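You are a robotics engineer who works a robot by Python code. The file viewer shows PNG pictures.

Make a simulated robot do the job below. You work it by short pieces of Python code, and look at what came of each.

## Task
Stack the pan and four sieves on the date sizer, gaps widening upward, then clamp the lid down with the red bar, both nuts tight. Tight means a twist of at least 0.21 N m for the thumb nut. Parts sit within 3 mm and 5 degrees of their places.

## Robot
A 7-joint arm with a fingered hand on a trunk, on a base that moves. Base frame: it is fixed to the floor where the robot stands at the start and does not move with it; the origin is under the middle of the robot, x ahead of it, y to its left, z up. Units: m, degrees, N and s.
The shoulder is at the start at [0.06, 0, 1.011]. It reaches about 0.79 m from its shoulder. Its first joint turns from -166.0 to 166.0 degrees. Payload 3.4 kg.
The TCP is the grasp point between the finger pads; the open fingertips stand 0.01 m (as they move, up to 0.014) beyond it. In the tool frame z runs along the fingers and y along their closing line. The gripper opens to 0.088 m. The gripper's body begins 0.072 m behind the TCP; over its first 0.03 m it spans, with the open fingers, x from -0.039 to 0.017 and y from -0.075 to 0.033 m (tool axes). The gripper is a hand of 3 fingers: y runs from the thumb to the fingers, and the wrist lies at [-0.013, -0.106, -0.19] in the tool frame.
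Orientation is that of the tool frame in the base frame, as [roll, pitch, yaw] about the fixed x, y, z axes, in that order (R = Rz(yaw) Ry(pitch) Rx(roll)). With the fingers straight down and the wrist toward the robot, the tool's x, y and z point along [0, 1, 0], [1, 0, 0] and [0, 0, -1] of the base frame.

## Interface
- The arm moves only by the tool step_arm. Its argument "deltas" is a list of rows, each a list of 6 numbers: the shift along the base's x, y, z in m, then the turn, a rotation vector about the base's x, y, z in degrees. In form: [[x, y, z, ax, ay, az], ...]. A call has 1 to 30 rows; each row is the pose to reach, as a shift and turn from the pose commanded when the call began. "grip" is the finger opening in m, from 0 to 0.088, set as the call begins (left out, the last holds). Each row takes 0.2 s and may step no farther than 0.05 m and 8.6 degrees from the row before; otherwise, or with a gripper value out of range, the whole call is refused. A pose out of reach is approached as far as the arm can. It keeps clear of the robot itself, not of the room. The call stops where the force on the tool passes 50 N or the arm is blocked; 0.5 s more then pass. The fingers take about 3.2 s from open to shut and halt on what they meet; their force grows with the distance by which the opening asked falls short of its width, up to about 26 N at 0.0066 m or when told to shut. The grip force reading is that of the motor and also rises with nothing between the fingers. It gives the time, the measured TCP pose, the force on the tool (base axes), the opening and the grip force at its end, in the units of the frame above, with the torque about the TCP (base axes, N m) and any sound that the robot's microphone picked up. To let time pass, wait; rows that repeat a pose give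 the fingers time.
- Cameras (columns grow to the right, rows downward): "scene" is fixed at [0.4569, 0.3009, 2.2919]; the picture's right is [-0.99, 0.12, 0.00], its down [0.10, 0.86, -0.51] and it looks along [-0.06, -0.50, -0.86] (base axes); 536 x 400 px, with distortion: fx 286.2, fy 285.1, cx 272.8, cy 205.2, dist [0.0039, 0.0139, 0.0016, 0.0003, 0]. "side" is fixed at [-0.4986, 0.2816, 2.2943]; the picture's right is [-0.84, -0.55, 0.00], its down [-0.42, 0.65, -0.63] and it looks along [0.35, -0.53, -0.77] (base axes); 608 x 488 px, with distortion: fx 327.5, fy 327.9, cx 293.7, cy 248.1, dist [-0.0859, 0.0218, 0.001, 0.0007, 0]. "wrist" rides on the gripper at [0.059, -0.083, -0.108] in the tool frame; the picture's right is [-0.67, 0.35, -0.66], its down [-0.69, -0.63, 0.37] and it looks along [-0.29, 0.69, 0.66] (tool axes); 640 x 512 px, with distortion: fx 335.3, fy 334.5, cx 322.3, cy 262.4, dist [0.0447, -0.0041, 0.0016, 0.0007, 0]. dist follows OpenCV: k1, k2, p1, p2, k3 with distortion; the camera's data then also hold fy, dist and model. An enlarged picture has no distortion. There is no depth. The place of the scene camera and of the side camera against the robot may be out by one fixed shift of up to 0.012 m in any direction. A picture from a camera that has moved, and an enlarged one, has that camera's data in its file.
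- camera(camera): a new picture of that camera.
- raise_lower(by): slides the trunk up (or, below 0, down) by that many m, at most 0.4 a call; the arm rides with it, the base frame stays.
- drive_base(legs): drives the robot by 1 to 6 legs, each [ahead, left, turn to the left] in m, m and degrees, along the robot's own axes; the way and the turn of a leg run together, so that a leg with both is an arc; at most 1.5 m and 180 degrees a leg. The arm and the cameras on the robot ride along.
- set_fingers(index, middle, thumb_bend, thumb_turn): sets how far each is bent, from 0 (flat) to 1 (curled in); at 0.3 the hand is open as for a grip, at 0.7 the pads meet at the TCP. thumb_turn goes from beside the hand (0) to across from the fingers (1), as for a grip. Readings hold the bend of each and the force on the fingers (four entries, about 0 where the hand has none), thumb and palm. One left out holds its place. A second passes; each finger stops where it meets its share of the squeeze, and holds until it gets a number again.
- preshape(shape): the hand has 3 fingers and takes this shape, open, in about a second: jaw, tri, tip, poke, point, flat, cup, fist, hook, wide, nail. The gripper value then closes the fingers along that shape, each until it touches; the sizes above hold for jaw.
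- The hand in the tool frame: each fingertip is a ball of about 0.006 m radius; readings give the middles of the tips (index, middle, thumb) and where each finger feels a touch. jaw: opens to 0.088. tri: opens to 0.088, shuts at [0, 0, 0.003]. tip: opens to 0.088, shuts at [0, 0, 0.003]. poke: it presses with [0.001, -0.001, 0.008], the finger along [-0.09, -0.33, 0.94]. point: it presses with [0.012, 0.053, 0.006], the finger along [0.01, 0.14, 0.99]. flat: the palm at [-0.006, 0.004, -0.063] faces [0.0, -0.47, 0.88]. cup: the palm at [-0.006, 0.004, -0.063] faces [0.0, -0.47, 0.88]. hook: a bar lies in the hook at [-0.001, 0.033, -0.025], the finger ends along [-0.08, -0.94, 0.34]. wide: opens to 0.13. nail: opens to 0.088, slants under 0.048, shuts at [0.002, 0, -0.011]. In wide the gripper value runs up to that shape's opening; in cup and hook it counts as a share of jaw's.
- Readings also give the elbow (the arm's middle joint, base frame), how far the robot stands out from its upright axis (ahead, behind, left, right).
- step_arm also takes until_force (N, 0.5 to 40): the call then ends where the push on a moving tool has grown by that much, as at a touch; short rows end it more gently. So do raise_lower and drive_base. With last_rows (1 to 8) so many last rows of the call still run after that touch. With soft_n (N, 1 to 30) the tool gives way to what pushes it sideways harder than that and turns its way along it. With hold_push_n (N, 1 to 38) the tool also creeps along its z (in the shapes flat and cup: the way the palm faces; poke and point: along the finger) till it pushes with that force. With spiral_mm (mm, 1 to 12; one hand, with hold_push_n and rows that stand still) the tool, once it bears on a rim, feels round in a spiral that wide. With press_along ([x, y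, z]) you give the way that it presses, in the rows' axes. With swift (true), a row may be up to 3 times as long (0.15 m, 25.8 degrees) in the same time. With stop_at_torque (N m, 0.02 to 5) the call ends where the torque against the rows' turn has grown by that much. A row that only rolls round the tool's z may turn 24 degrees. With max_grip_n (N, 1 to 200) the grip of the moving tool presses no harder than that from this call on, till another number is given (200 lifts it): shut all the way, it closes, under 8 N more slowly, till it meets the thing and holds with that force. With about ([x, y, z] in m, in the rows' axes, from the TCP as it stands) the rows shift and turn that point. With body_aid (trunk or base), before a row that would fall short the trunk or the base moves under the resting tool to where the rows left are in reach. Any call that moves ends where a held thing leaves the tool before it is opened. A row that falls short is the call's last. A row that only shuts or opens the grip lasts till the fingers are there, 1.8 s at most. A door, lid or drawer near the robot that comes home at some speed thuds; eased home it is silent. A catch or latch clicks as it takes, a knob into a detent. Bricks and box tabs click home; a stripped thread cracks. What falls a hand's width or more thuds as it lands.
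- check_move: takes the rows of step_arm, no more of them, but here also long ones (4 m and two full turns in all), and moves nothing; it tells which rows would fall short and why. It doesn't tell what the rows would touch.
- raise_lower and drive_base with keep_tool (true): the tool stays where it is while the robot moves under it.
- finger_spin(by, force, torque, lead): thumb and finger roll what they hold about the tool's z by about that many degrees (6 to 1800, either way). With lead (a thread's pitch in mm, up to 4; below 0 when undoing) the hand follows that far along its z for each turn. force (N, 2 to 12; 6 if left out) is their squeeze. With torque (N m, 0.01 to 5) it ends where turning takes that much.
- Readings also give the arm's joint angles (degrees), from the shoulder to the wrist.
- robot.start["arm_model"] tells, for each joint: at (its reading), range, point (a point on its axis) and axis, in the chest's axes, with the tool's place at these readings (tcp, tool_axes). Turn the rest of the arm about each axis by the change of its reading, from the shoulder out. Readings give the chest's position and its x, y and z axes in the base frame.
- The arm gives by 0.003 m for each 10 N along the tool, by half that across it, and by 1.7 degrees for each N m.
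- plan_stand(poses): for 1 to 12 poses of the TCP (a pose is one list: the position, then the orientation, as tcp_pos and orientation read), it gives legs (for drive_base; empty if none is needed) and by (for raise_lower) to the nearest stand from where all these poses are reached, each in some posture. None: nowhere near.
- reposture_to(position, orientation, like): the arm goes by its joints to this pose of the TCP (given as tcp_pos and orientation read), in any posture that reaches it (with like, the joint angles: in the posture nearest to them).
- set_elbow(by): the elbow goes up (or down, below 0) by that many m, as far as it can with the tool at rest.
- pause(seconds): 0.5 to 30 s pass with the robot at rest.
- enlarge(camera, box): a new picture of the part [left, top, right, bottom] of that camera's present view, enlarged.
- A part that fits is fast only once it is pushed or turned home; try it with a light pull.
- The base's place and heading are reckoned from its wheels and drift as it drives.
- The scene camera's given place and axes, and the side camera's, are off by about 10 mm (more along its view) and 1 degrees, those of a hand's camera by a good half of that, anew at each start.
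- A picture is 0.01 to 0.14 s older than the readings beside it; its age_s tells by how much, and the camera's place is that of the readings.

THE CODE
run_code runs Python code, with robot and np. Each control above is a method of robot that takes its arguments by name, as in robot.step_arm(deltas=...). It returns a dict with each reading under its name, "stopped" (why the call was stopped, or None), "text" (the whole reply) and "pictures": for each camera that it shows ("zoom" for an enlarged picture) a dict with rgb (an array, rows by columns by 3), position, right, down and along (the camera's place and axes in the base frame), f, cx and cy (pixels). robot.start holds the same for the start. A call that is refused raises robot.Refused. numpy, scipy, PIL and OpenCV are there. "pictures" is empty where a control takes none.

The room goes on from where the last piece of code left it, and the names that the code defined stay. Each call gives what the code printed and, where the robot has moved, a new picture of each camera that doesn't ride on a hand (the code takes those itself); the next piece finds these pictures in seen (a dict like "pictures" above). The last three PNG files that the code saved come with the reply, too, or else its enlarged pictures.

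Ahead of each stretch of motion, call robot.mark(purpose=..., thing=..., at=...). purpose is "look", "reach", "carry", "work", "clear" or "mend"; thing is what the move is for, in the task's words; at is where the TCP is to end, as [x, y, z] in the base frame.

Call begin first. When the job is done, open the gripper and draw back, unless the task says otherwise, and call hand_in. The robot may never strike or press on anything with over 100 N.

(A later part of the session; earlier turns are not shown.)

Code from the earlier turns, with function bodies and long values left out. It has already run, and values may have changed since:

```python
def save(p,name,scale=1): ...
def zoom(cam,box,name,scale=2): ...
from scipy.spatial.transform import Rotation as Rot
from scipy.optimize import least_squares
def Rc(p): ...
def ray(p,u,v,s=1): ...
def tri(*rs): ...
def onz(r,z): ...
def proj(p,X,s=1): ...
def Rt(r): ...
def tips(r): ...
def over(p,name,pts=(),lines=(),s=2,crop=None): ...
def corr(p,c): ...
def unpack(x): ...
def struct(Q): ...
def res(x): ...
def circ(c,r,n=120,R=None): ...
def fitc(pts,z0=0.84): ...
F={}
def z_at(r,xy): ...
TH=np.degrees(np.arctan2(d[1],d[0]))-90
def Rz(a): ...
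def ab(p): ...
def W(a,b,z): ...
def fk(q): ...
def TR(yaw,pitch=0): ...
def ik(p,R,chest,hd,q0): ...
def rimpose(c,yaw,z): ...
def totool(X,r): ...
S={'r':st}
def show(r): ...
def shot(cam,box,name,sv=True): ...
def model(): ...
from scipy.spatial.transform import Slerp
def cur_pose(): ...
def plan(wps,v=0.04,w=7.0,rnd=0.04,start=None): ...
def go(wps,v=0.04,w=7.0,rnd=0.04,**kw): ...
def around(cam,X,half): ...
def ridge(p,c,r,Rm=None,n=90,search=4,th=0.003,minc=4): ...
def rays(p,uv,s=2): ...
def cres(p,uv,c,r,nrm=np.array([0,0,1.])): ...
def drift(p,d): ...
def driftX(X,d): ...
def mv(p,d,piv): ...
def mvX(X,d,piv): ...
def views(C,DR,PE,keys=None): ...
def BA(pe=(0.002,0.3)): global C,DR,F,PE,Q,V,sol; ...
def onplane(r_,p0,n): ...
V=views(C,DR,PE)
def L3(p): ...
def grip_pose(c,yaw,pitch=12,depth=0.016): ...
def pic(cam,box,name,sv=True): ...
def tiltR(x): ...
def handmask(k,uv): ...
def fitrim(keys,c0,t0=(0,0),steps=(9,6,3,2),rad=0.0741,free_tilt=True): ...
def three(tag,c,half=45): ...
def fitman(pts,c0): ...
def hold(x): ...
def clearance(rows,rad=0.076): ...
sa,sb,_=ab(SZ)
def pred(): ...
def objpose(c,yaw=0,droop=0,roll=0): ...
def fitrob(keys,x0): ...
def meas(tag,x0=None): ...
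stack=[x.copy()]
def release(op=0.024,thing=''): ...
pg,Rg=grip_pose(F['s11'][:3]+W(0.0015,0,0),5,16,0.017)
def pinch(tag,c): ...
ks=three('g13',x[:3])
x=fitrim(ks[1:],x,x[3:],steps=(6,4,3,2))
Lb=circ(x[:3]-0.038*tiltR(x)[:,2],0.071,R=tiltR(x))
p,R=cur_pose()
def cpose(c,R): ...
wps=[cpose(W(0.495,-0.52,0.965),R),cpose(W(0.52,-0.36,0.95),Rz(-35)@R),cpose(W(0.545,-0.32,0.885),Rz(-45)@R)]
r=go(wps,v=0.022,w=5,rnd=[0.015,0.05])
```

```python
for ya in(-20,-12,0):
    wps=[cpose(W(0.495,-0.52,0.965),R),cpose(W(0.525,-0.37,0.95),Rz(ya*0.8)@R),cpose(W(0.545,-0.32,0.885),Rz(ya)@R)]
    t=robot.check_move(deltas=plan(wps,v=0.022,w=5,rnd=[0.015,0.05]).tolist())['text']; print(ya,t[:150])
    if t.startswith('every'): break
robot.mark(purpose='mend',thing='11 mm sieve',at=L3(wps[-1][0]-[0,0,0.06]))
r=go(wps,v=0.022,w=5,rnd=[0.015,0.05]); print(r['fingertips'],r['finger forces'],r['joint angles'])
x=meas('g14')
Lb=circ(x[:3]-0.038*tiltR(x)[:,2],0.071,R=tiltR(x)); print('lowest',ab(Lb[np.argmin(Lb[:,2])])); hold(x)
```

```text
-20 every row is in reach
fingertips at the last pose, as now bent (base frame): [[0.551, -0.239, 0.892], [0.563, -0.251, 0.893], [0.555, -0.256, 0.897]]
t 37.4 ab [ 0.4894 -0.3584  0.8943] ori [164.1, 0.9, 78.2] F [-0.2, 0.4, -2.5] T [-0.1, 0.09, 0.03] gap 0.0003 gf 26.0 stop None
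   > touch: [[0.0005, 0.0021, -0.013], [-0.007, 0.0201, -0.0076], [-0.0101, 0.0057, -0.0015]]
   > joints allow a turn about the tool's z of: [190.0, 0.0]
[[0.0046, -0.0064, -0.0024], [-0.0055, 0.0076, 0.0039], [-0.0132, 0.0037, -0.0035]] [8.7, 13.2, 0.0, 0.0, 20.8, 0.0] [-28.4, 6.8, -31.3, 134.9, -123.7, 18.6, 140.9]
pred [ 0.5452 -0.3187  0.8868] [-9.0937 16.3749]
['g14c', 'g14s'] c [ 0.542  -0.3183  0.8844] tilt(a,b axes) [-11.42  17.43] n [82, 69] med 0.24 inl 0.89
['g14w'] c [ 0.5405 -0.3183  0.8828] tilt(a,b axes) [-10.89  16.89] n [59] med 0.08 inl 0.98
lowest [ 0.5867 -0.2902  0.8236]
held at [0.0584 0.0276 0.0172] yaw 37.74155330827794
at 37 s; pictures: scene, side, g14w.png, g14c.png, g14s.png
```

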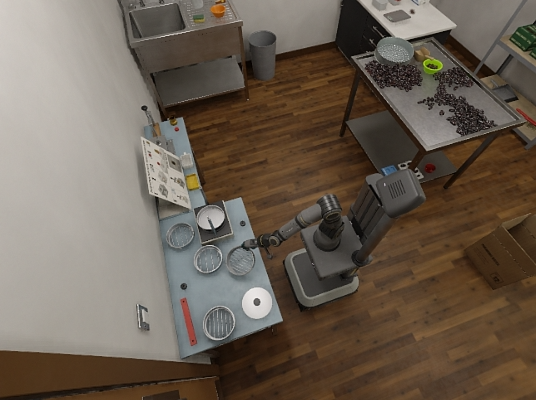

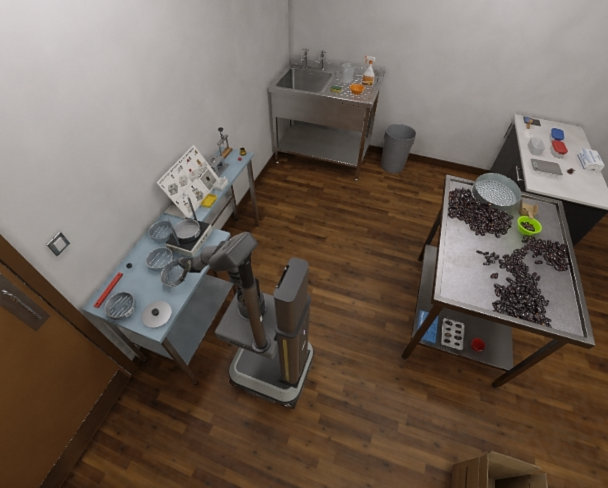

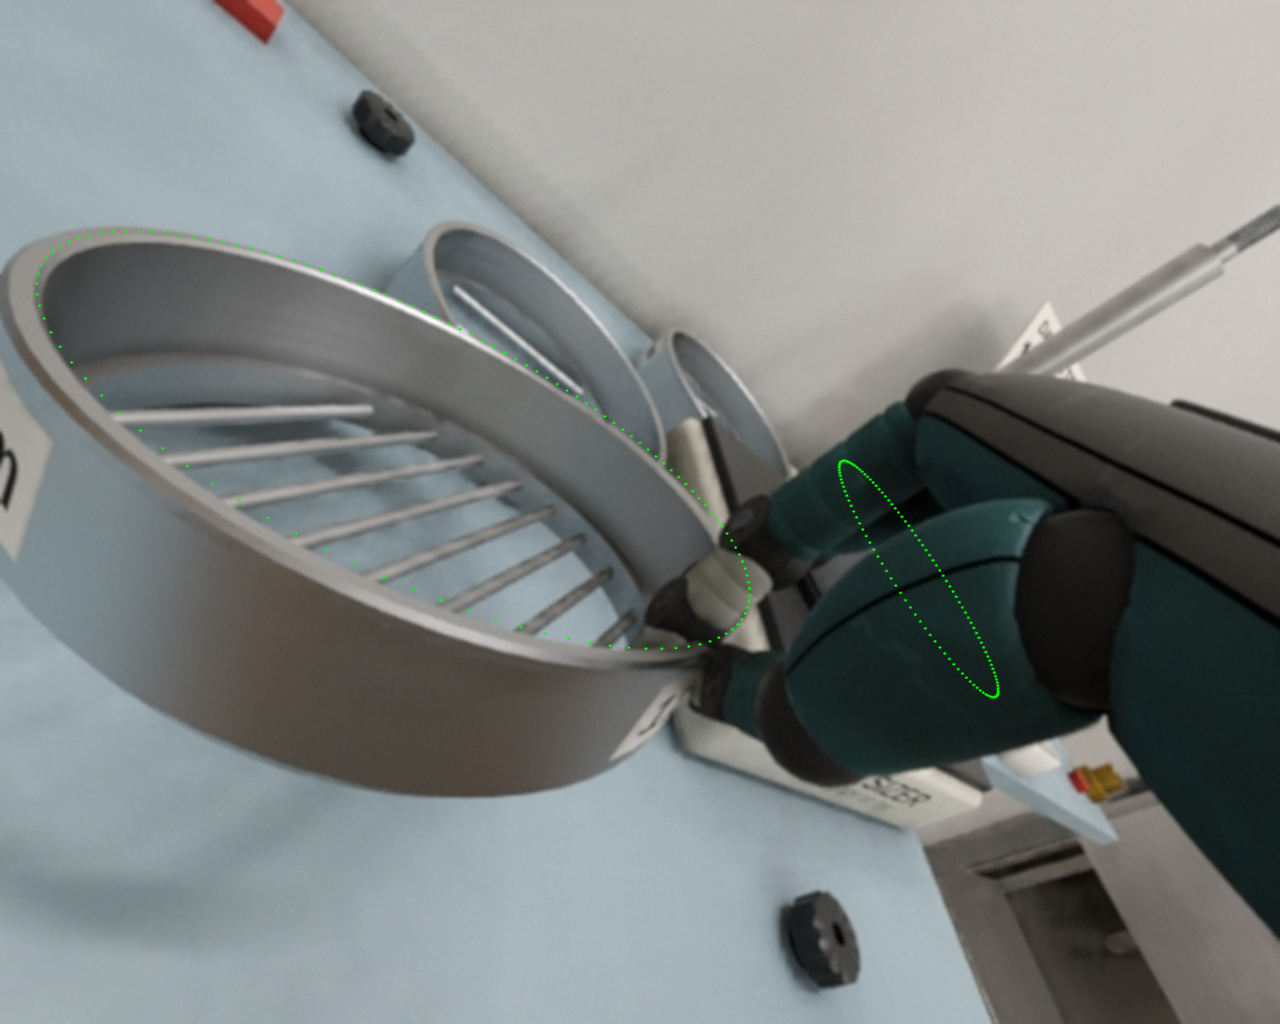

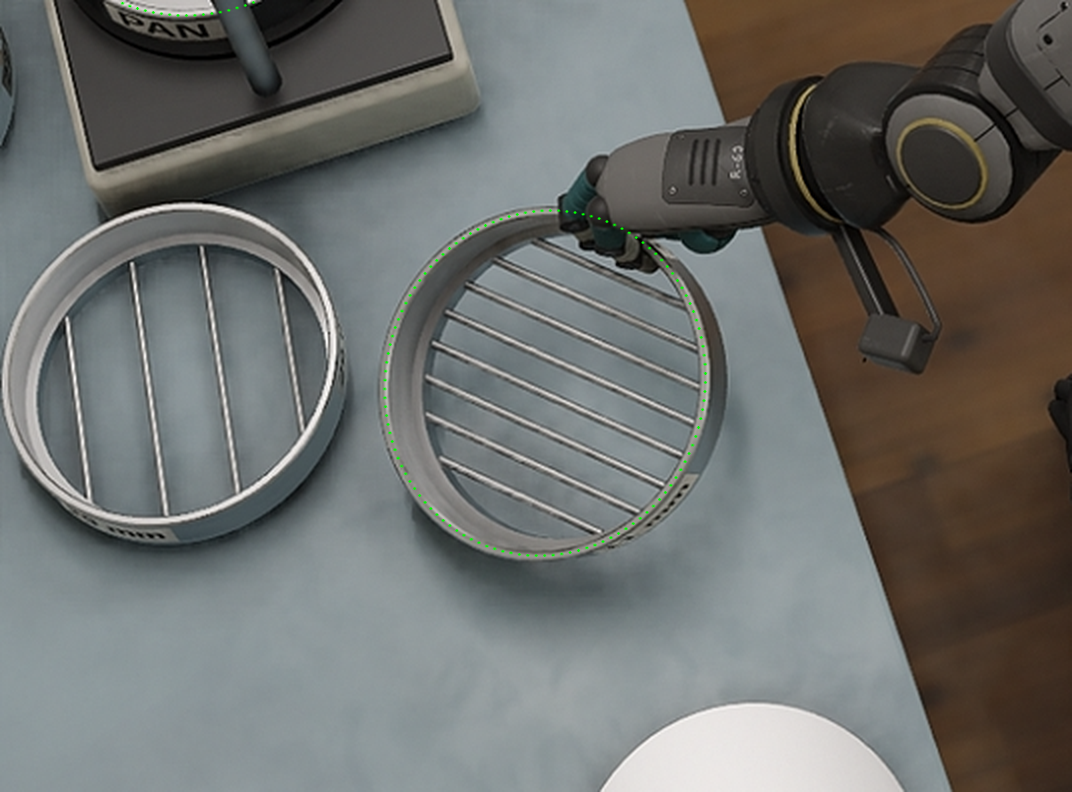

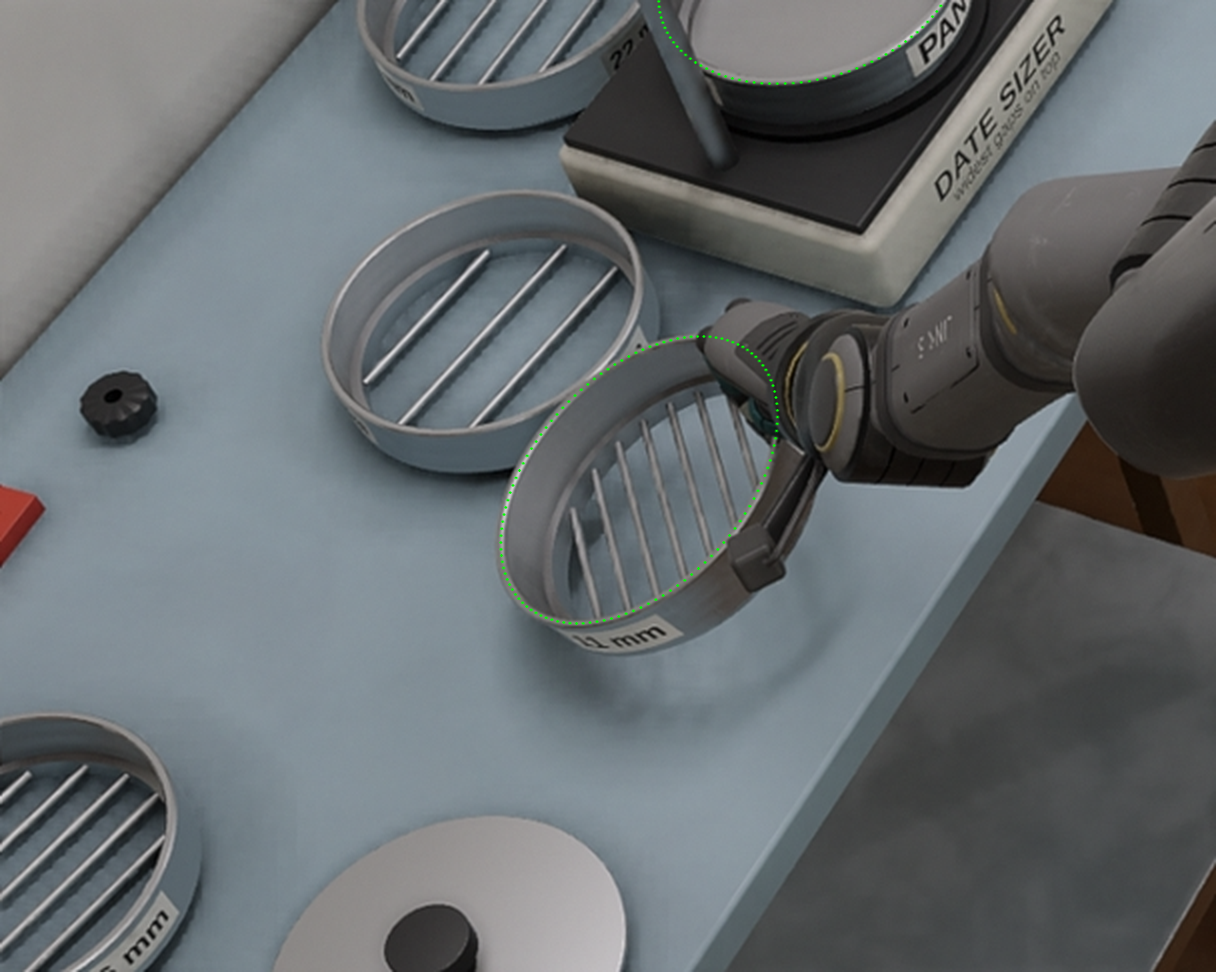

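```python
p,R=cur_pose()
wps=[(p-[0,0,0.017],R),objpose(W(0.532,-0.325,0.8425),37.7,1.5)]
r=go(wps,v=0.012,w=4,rnd=0.01); print(r['fingertips'],r['finger forces'],r['joint angles'])
x=meas('g15')
```

```text
Traceback (most recent call last):
  File "code32", line 4, in <module>
    r=go(wps,v=0.012,w=4,rnd=0.01); print(r['fingertips'],r['finger forces'],r['joint angles'])
  File "code14", line 4, in go
    c=robot.check_move(deltas=rows.tolist()); assert c['text'].startswith('every row is in reach'),c['text']
                                                     ~~~~~~~~~~~~~~~~~~~~^^^^^^^^^^^^^^^^^^^^^^^^^
AssertionError: would fall short: row 8 (row 8: joint 5 at its end (1 is at the shoulder); short by 0.003 m and 1.0 degrees; another posture of the arm reaches the last pose; with body_aid the robot looks for a place from which the rows are in reach)
fingertips at the last pose, as now bent (base frame): [[0.542, -0.247, 0.829], [0.556, -0.259, 0.829], [0.548, -0.267, 0.831]]
at 37 s; pictures: scene, side
```

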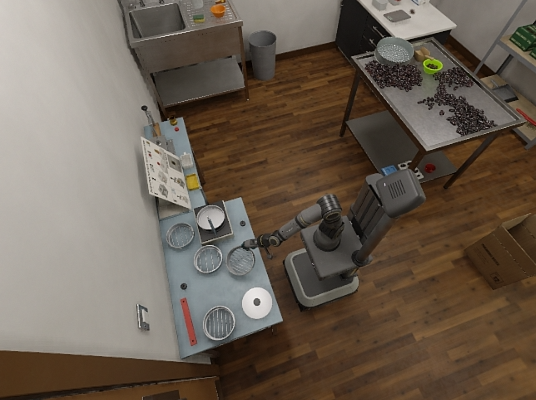

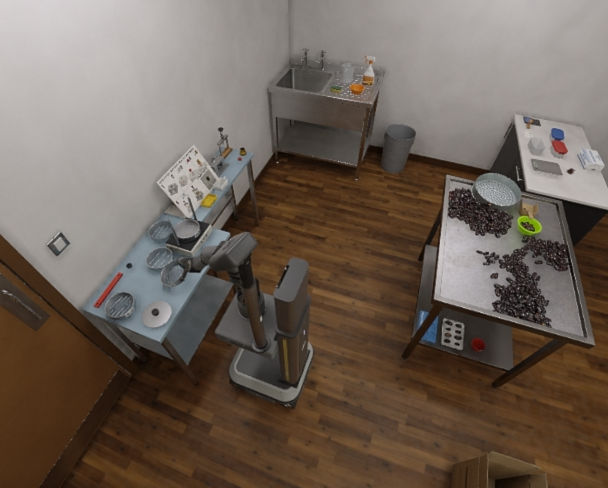

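```python
def ok(wps,**k):
    t=robot.check_move(deltas=plan(wps,**k).tolist())['text']
    if not t.startswith('every'): print(t[:200].split('\n')[0])
    return t.startswith('every')
for ya in(43,48,55):
    wps=[(p-[0,0,0.015],R),objpose(W(0.535,-0.322,0.8432),ya,2)]
    if ok(wps,v=0.012,w=4,rnd=0.01): break
print(ya)
r=go(wps,v=0.012,w=4,rnd=0.01); print(r['fingertips'],r['finger forces'],r['joint angles'])
x=meas('g15')
```

```text
43
t 43.0 ab [ 0.4863 -0.3682  0.8338] ori [154.3, -13.4, 84.8] F [-0.7, 0.7, -2.8] T [-0.12, 0.09, 0.0] gap 0.0003 gf 25.8 stop None
   > touch: [[0.0012, 0.0002, -0.0143], [-0.0073, 0.0203, -0.0068], [-0.0101, 0.0063, -0.0018]]
   > out of reach, approached as far as the arm can: row 8 (row 8: joint 5 at its end (1 is at the shoulder); short by 0.003 m and 1.0 degrees)
   > joints allow a turn about the tool's z of: [100.0, -340.0]
[[0.0038, -0.0081, -0.0039], [-0.0055, 0.0076, 0.0039], [-0.0131, 0.0051, -0.0032]] [7.6, 14.1, 0.0, 0.0, 21.0, 0.0] [94.8, 90.2, 77.0, 141.5, -163.8, 58.3, 97.6]
pred [ 0.5347 -0.3232  0.8439] [-2.5296  2.5634]
['g15c', 'g15s'] c [ 0.5351 -0.3212  0.845 ] tilt(a,b axes) [-2.47  2.42] n [84, 79] med 0.14 inl 0.99
['g15w'] c [ 0.5446 -0.3209  0.8403] tilt(a,b axes) [-2.71  2.9 ] n [52] med 0.08 inl 0.96
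at 43 s; pictures: scene, side, g15w.png, g15c.png, g15s.png
```

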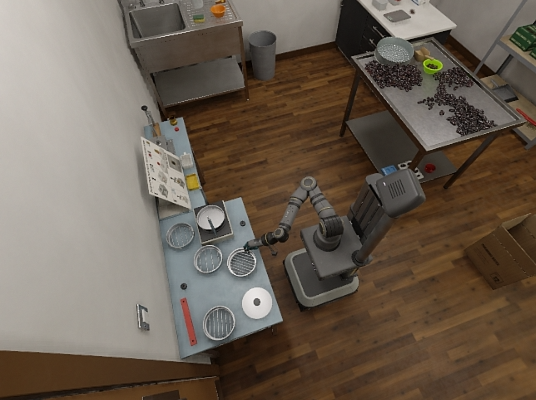

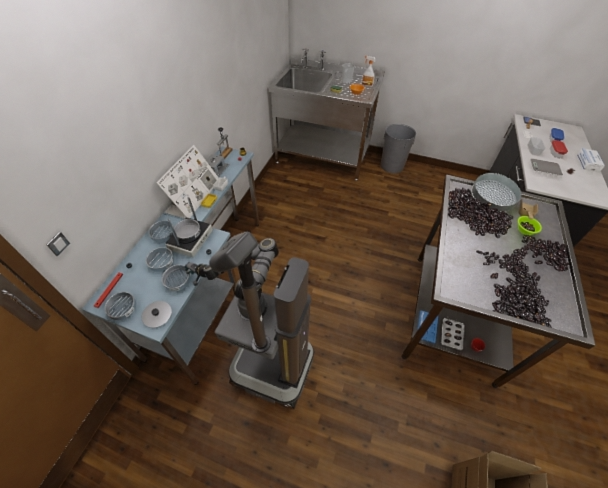

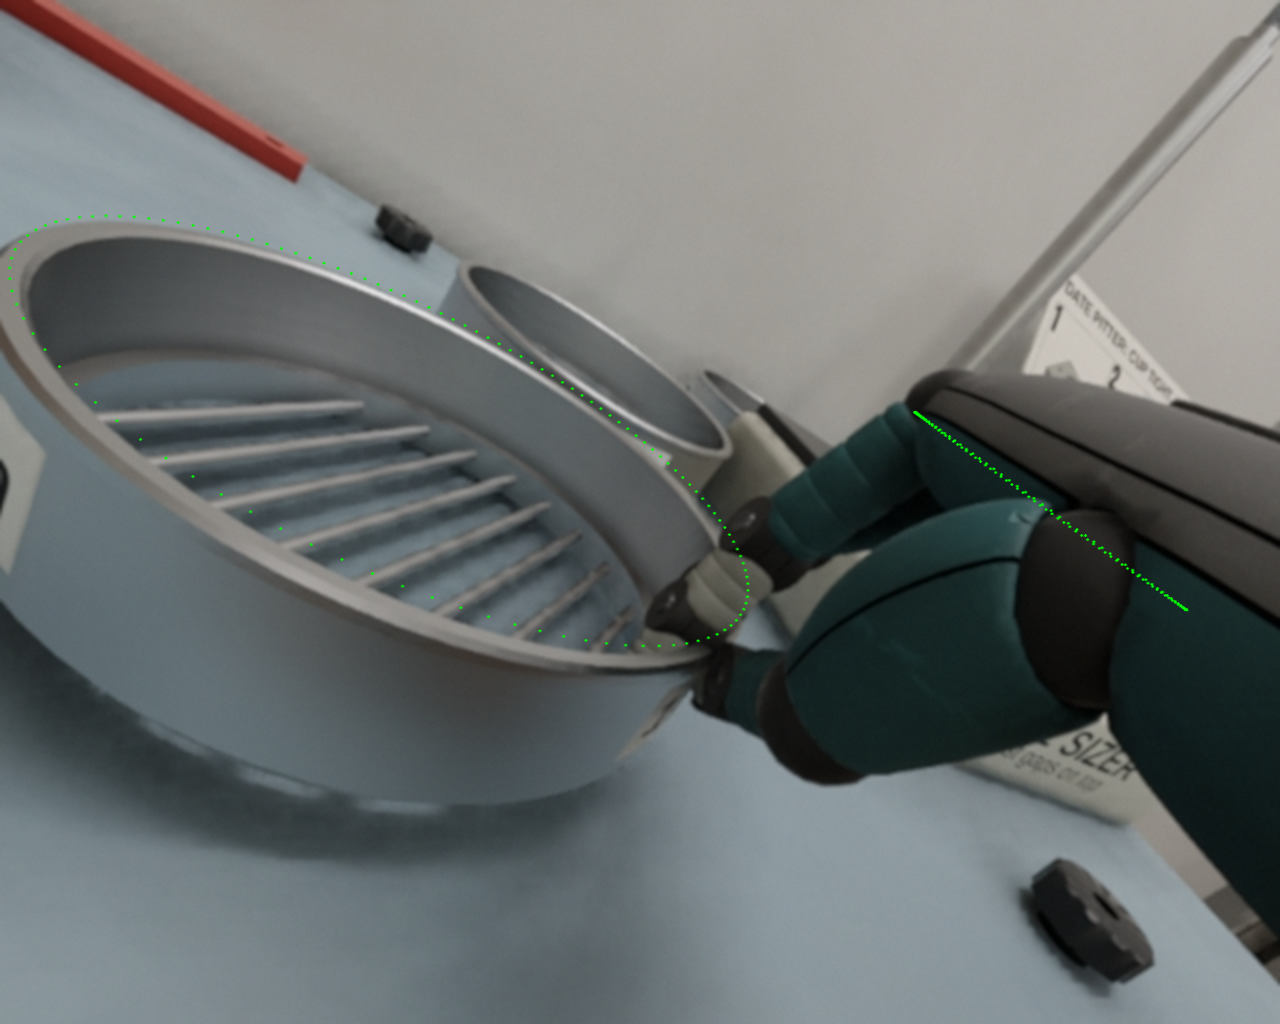

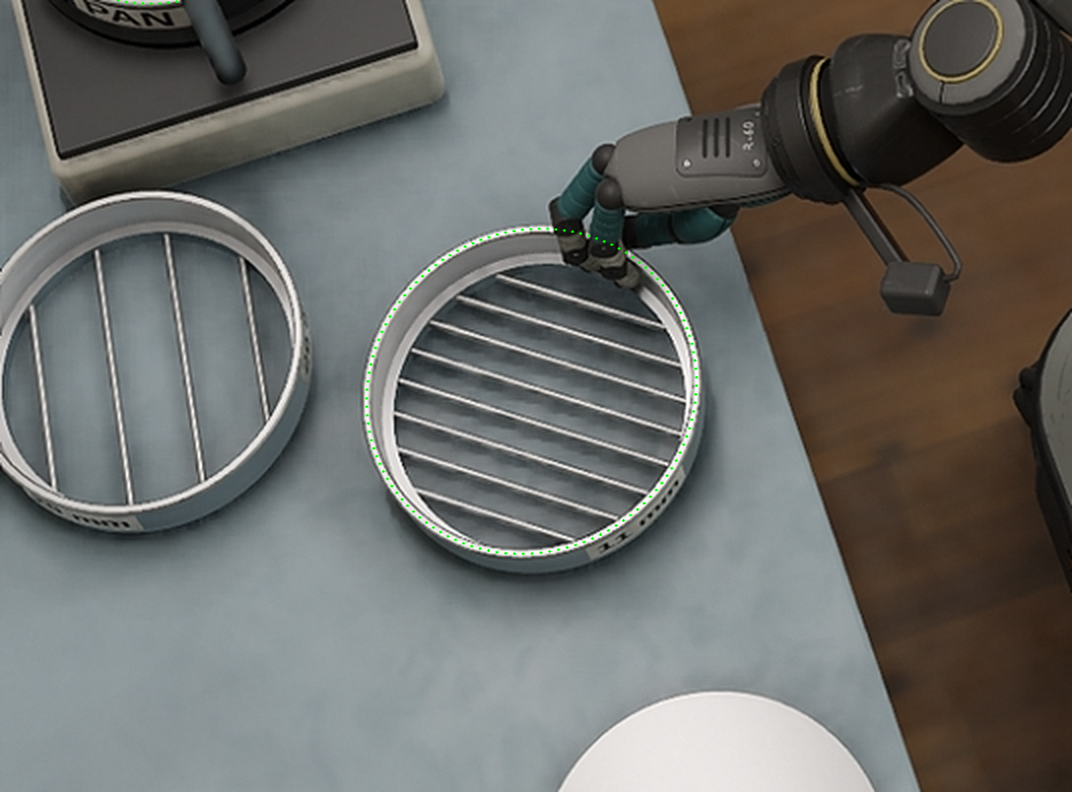

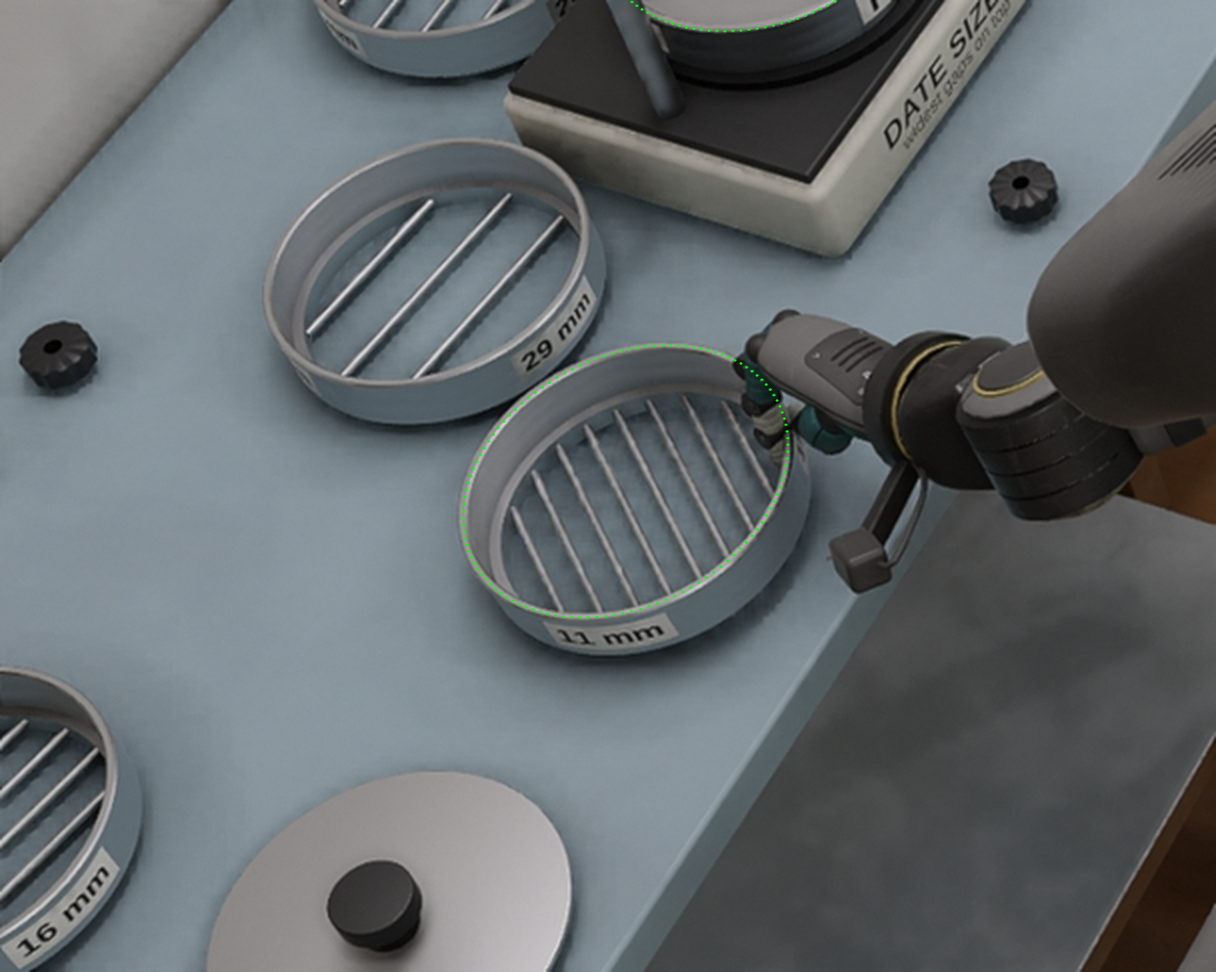

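```python
r=show(robot.step_arm(deltas=[[0,0,-0.003,0,0,0.5],[0,0,-0.0045,0,0,1]]))
r=release(0.036,'11 mm sieve'); print(r['fingertips'],r['finger forces'],r['joint angles'],r['elbow'])
x=meas('g16',np.r_[x[:2],0.8414,0,0]); print(ab(r['elbow'])); print([ab(t) for t in tips(r)],[np.linalg.norm((t-x[:3])[:2]) for t in tips(r)])
```

```text
t 44.0 ab [ 0.4874 -0.3701  0.8301] ori [154.7, -13.4, 85.5] F [0.8, 1.2, -2.4] T [-0.08, 0.02, -0.04] gap 0.0003 gf 26.4 stop None
   > touch: [[0.0019, 0.0007, -0.0137], [-0.0069, 0.0201, -0.007], [-0.0105, 0.0065, -0.0011]]
   > joints allow a turn about the tool's z of: [100.0, -330.0]
t 45.2 ab [ 0.4876 -0.3698  0.8302] ori [154.5, -13.7, 85.6] F [-0.2, 0.3, -0.2] T [0.04, 0.02, 0.02] gap 0.038 gf 0.0 stop None
   > mean force: [0.05, 0.06, -0.89]
   > joints allow a turn about the tool's z of: [100.0, -330.0]
[[0.0046, 0.0247, 0.0034], [-0.0092, 0.0245, 0.0032], [-0.0003, -0.0254, 0.0025]] [0.0, 0.0, 0.0, 0.1, 0.0, 0.0] [97.9, 101.7, 77.9, 141.0, -164.0, 59.3, 85.8] [0.179, -0.5244, 0.9524]
pred [ 0.5351 -0.3212  0.8414] [0. 0.]
['g16c', 'g16s'] c [ 0.5496 -0.3386  0.829 ] tilt(a,b axes) [12.19  4.47] n [59, 52] med 0.42 inl 0.68
['g16w'] c [ 0.3939 -0.3651  0.8971] tilt(a,b axes) [ 0. -0.] n [0] med 0.0 inl 1.0
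[ 0.0605 -0.5508  0.9524]
[array([ 0.5111, -0.3742,  0.8386]), array([ 0.5069, -0.387 ,  0.8355]), array([ 0.4675, -0.3607,  0.8173])] [np.float64(0.05242817600565679), np.float64(0.06448747104163732), np.float64(0.08502986859575587)]
at 45 s; pictures: scene, side, g16w.png, g16c.png, g16s.png
```

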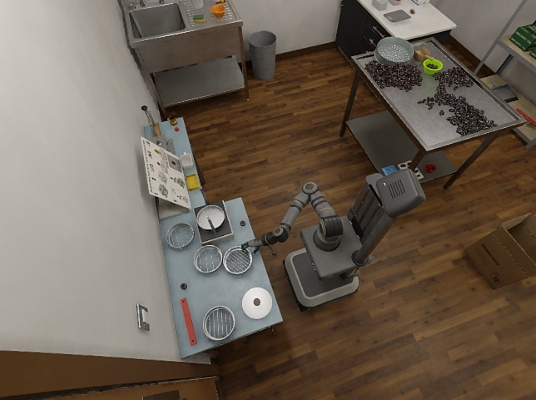

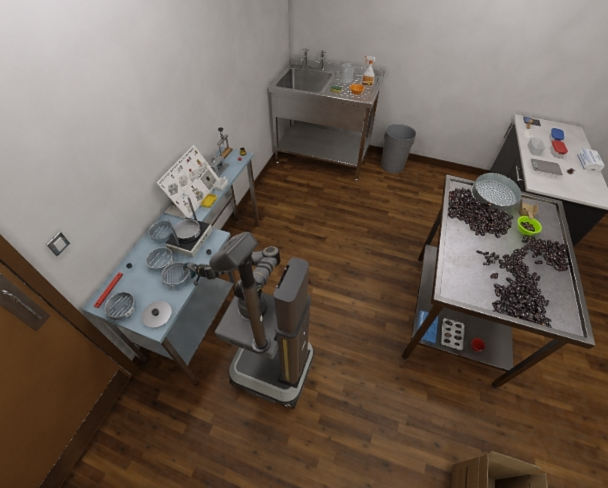

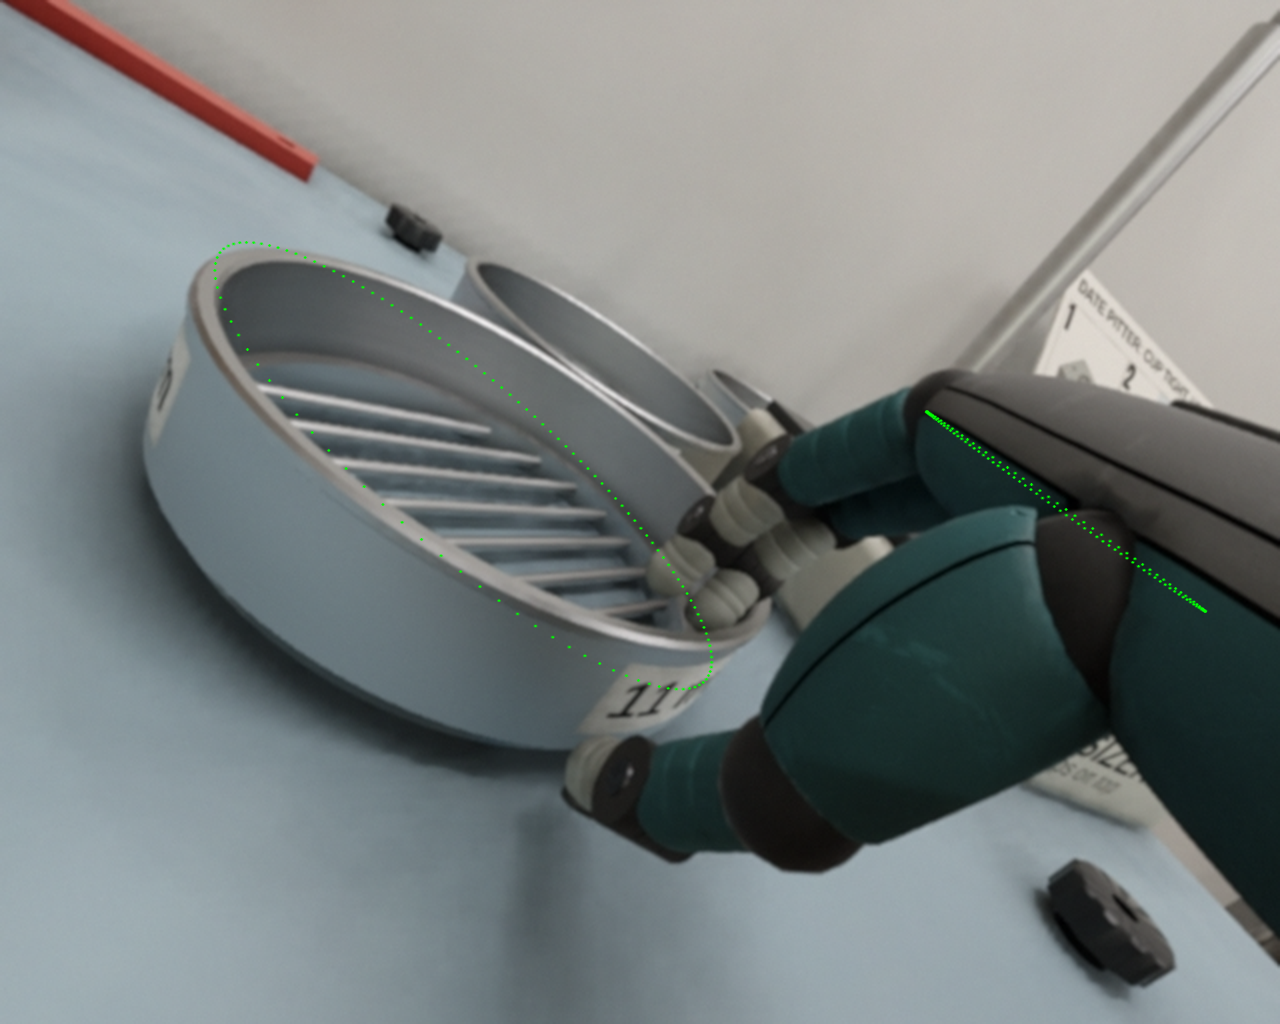

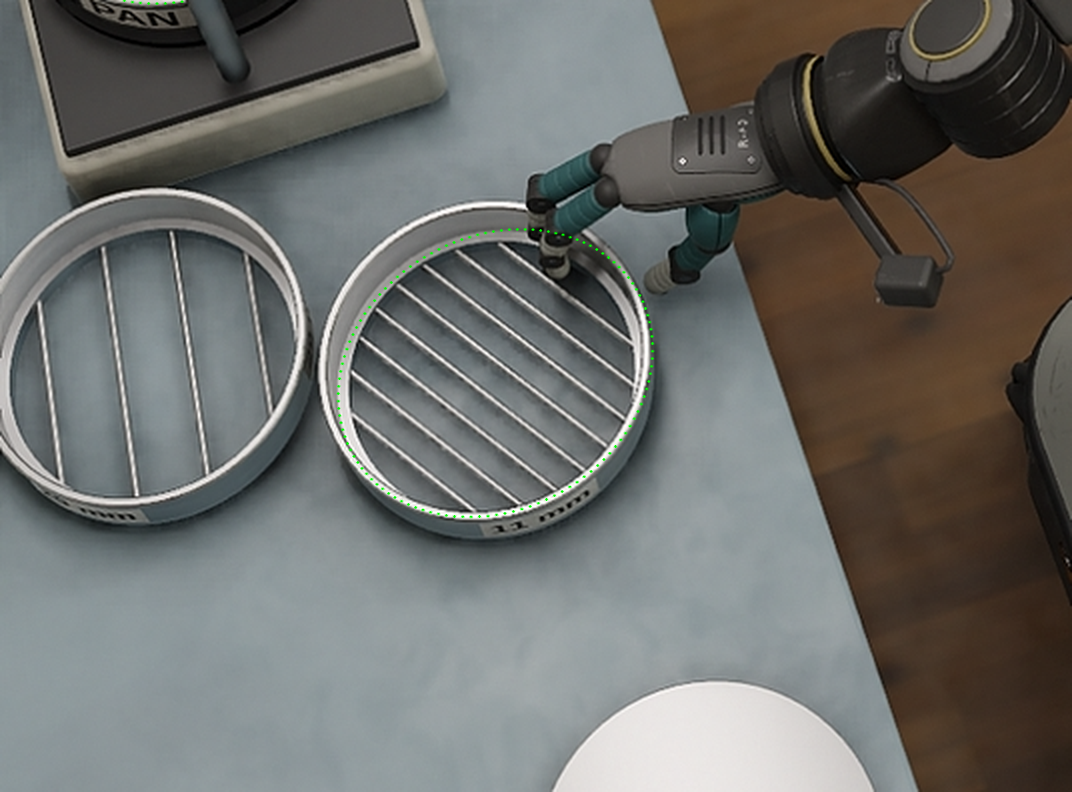

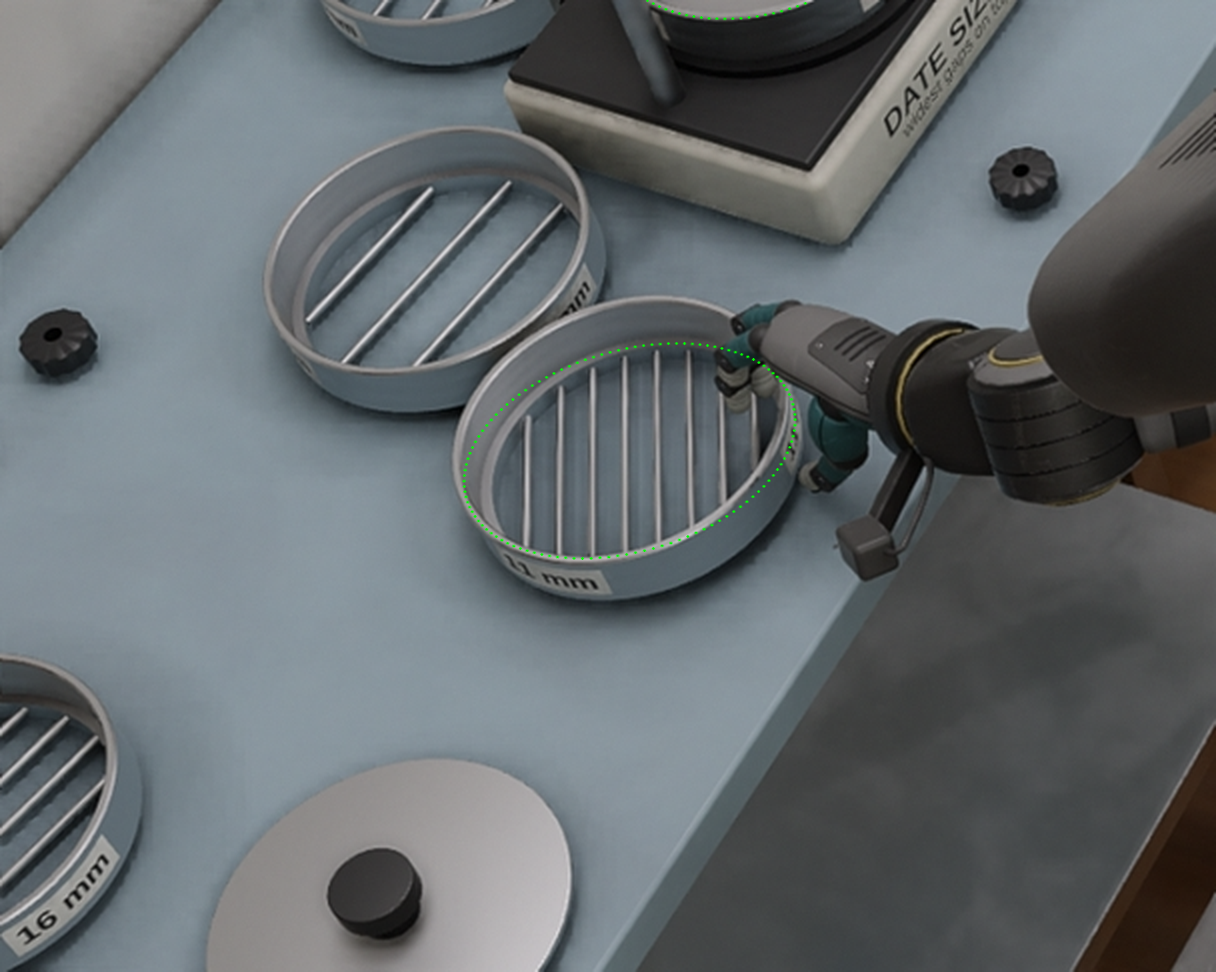

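```python
x=fitman({'g16c':[(323,360),(490,205),(650,330),(475,517)],'g16s':[(456,460),(660,298),(590,558)]},x)
x=fitrim(['g16c','g16s'],x,x[3:],steps=(4,3,2)); F['s11'][:2]=x[:2]
fitrim(['g16c','g16s'],F['s29'],steps=(4,3,2))
d=onz(ray(V['g16s'],625,552,2),0.81)-onz(ray(V['g16s'],625,358,2),0.81); print('rods',np.degrees(np.arctan2(d[1],d[0]))-90-TH)
def chest(): r=S['r']; return np.array(r['chest position']),np.array(r['chest axes']).T
def swivel(q):
    _,_,pts=fk(q); s,e,w_=pts[1],pts[3],pts[5]; u=(w_-s)/np.linalg.norm(w_-s); up=np.array([0,0,1])-u*u[2]; up/=np.linalg.norm(up)
    return np.degrees(np.arctan2((e-s)@np.cross(u,up),(e-s)@up))
def iks(p,R,q0,sw,ch=None):
    cp,cR=chest() if ch is None else ch; pl=cR.T@(p-cp); Rl=cR.T@R
    def f(q):
        a,b,_=fk(q); return np.r_[(a-pl)*1000,Rot.from_matrix(b@Rl.T).as_rotvec()*300,(swivel(q)-sw)*0.3]
    s=least_squares(f,q0); return s.x,np.linalg.norm(s.fun[:6])
q=np.array(r['joint angles']); sw0=swivel(q); print(sw0)
p,R=cur_pose(); p1=np.r_[x[:2],0.90]; R1=TR(15,0)
sl=Slerp([0,1],Rot.from_matrix([R,R1]))
for t in np.linspace(0,1,6):
    q,e=iks(p+(p1-p)*t,sl(t).as_matrix(),q,sw0); print(round(t,1),q.round(),round(e,1))
for sw in np.linspace(sw0,0,8):
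    q,e=iks(p1,R1,q,sw); print(round(sw),q.round())
wps=[(p+[0,0,0.045],sl(0.15).as_matrix()),(p1,R1)]; print(ok(wps,v=0.025,rnd=0.015))
```

```text
['g16c', 'g16s'] c [ 0.5524 -0.3412  0.8414] tilt(a,b axes) [-0.09  0.39] n [85, 82] med 0.16 inl 0.97
['g16c', 'g16s'] c [ 0.7008 -0.3988  0.8406] tilt(a,b axes) [-0.26  0.31] n [70, 90] med 0.19 inl 0.96
rods 33.79735721116495
99.9511585273645
0.0 [  98.  102.   78.  141. -164.   59.   86.] 0.0
0.2 [  94.  101.   86.  136. -149.   58.   71.] 0.0
0.4 [  89.  100.   92.  130. -134.   59.   57.] 0.0
0.6 [  83.   98.   98.  123. -121.   61.   44.] 0.0
0.8 [  76.   95.  102.  114. -110.   65.   32.] 0.0
1.0 [  69.   92.  105.  104. -101.   70.   21.] 0.0
100 [  69.   92.  105.  104. -101.   70.   21.]
86 [ 71.  80.  97. 104. -92.  60.  22.]
71 [ 72.  68.  90. 104. -82.  49.  21.]
57 [ 71.  56.  81. 104. -69.  39.  18.]
43 [ 67.  45.  71. 104. -52.  30.   9.]
29 [ 59.  34.  57. 104. -27.  24.  -9.]
14 [ 42.  25.  35. 104.   7.  22. -35.]
0 [ 12.  21.  -0. 104.  39.  26. -58.]
True
at 45 s; pictures: scene, side
```

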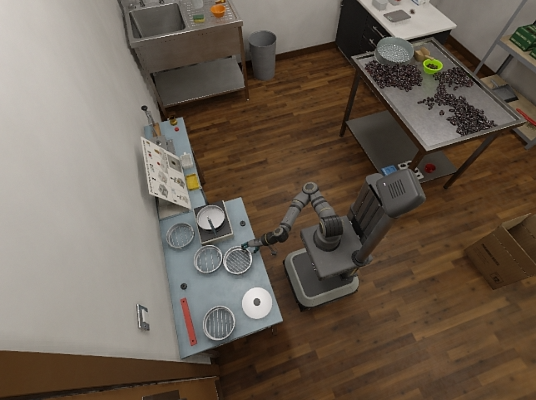

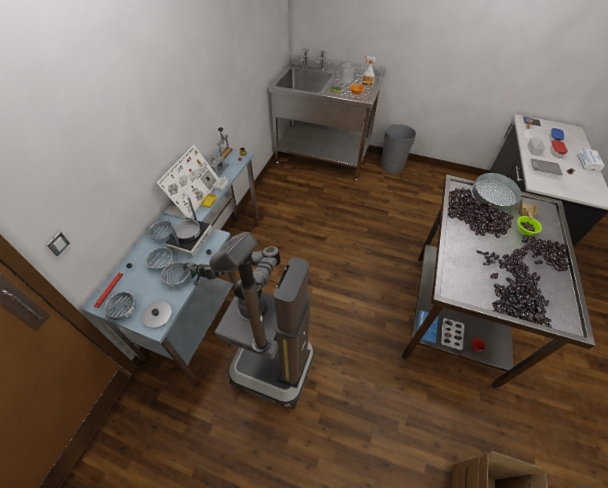

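```python
p1=np.r_[F['s11'][:2],0.875]; R1=TR(20,0)
robot.mark(purpose='mend',thing='11 mm sieve',at=L3(p1))
r=go([(p+[0,0,0.045],sl(0.1).as_matrix()),(p1,R1)],v=0.025,rnd=0.012); print(r['joint angles'])
r=show(robot.set_elbow(by=0.3)); print(r['joint angles'],swivel(np.array(r['joint angles'])))
robot.mark(purpose='reach',thing='11 mm sieve',at=L3(np.r_[F['s11'][:2],0.817]))
r=show(robot.preshape(shape='wide')); print(r['fingertips'],r['bend'])
pic('wrist',None,'a'); pic('scene',around('scene',np.array(r['tcp_pos']),40),'b'); pic('side',around('side',np.array(r['tcp_pos']),45),'c');
```

```text
t 47.8 ab [ 0.5534 -0.3394  0.8756] ori [-179.8, -0.1, 122.7] F [-0.4, -0.2, -0.5] T [-0.01, 0.0, -0.05] gap 0.0374 gf 0.1 stop None
   > joints allow a turn about the tool's z of: [150.0, -100.0]
[71.0, 80.9, 93.3, 102.8, -89.2, 55.3, 15.0]
t 49.9 ab [ 0.5537 -0.34    0.8751] ori [-179.8, 0.0, 122.7] F [-0.3, -0.5, -1.1] T [0.03, 0.01, -0.01] gap 0.0374 gf 0.0 stop None
   > out of reach, approached as far as the arm can: row 1
[46.8, 31.6, 40.6, 102.8, 2.3, 21.1, -38.2] 20.121617837835498
t 50.8 ab [ 0.5524 -0.339   0.8736] ori [-179.8, 0.0, 122.7] F [0.1, 0.5, 0.7] T [0.02, -0.02, 0.01] gap 0.1287 gf 0.0 stop None
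[[0.0052, 0.0688, -0.0112], [-0.0099, 0.0698, -0.0101], [-0.0012, -0.0702, -0.0107]] [0.14, 0.16, 0.0, 1.0]
at 51 s; pictures: scene, side, a.png, b.png, c.png
```

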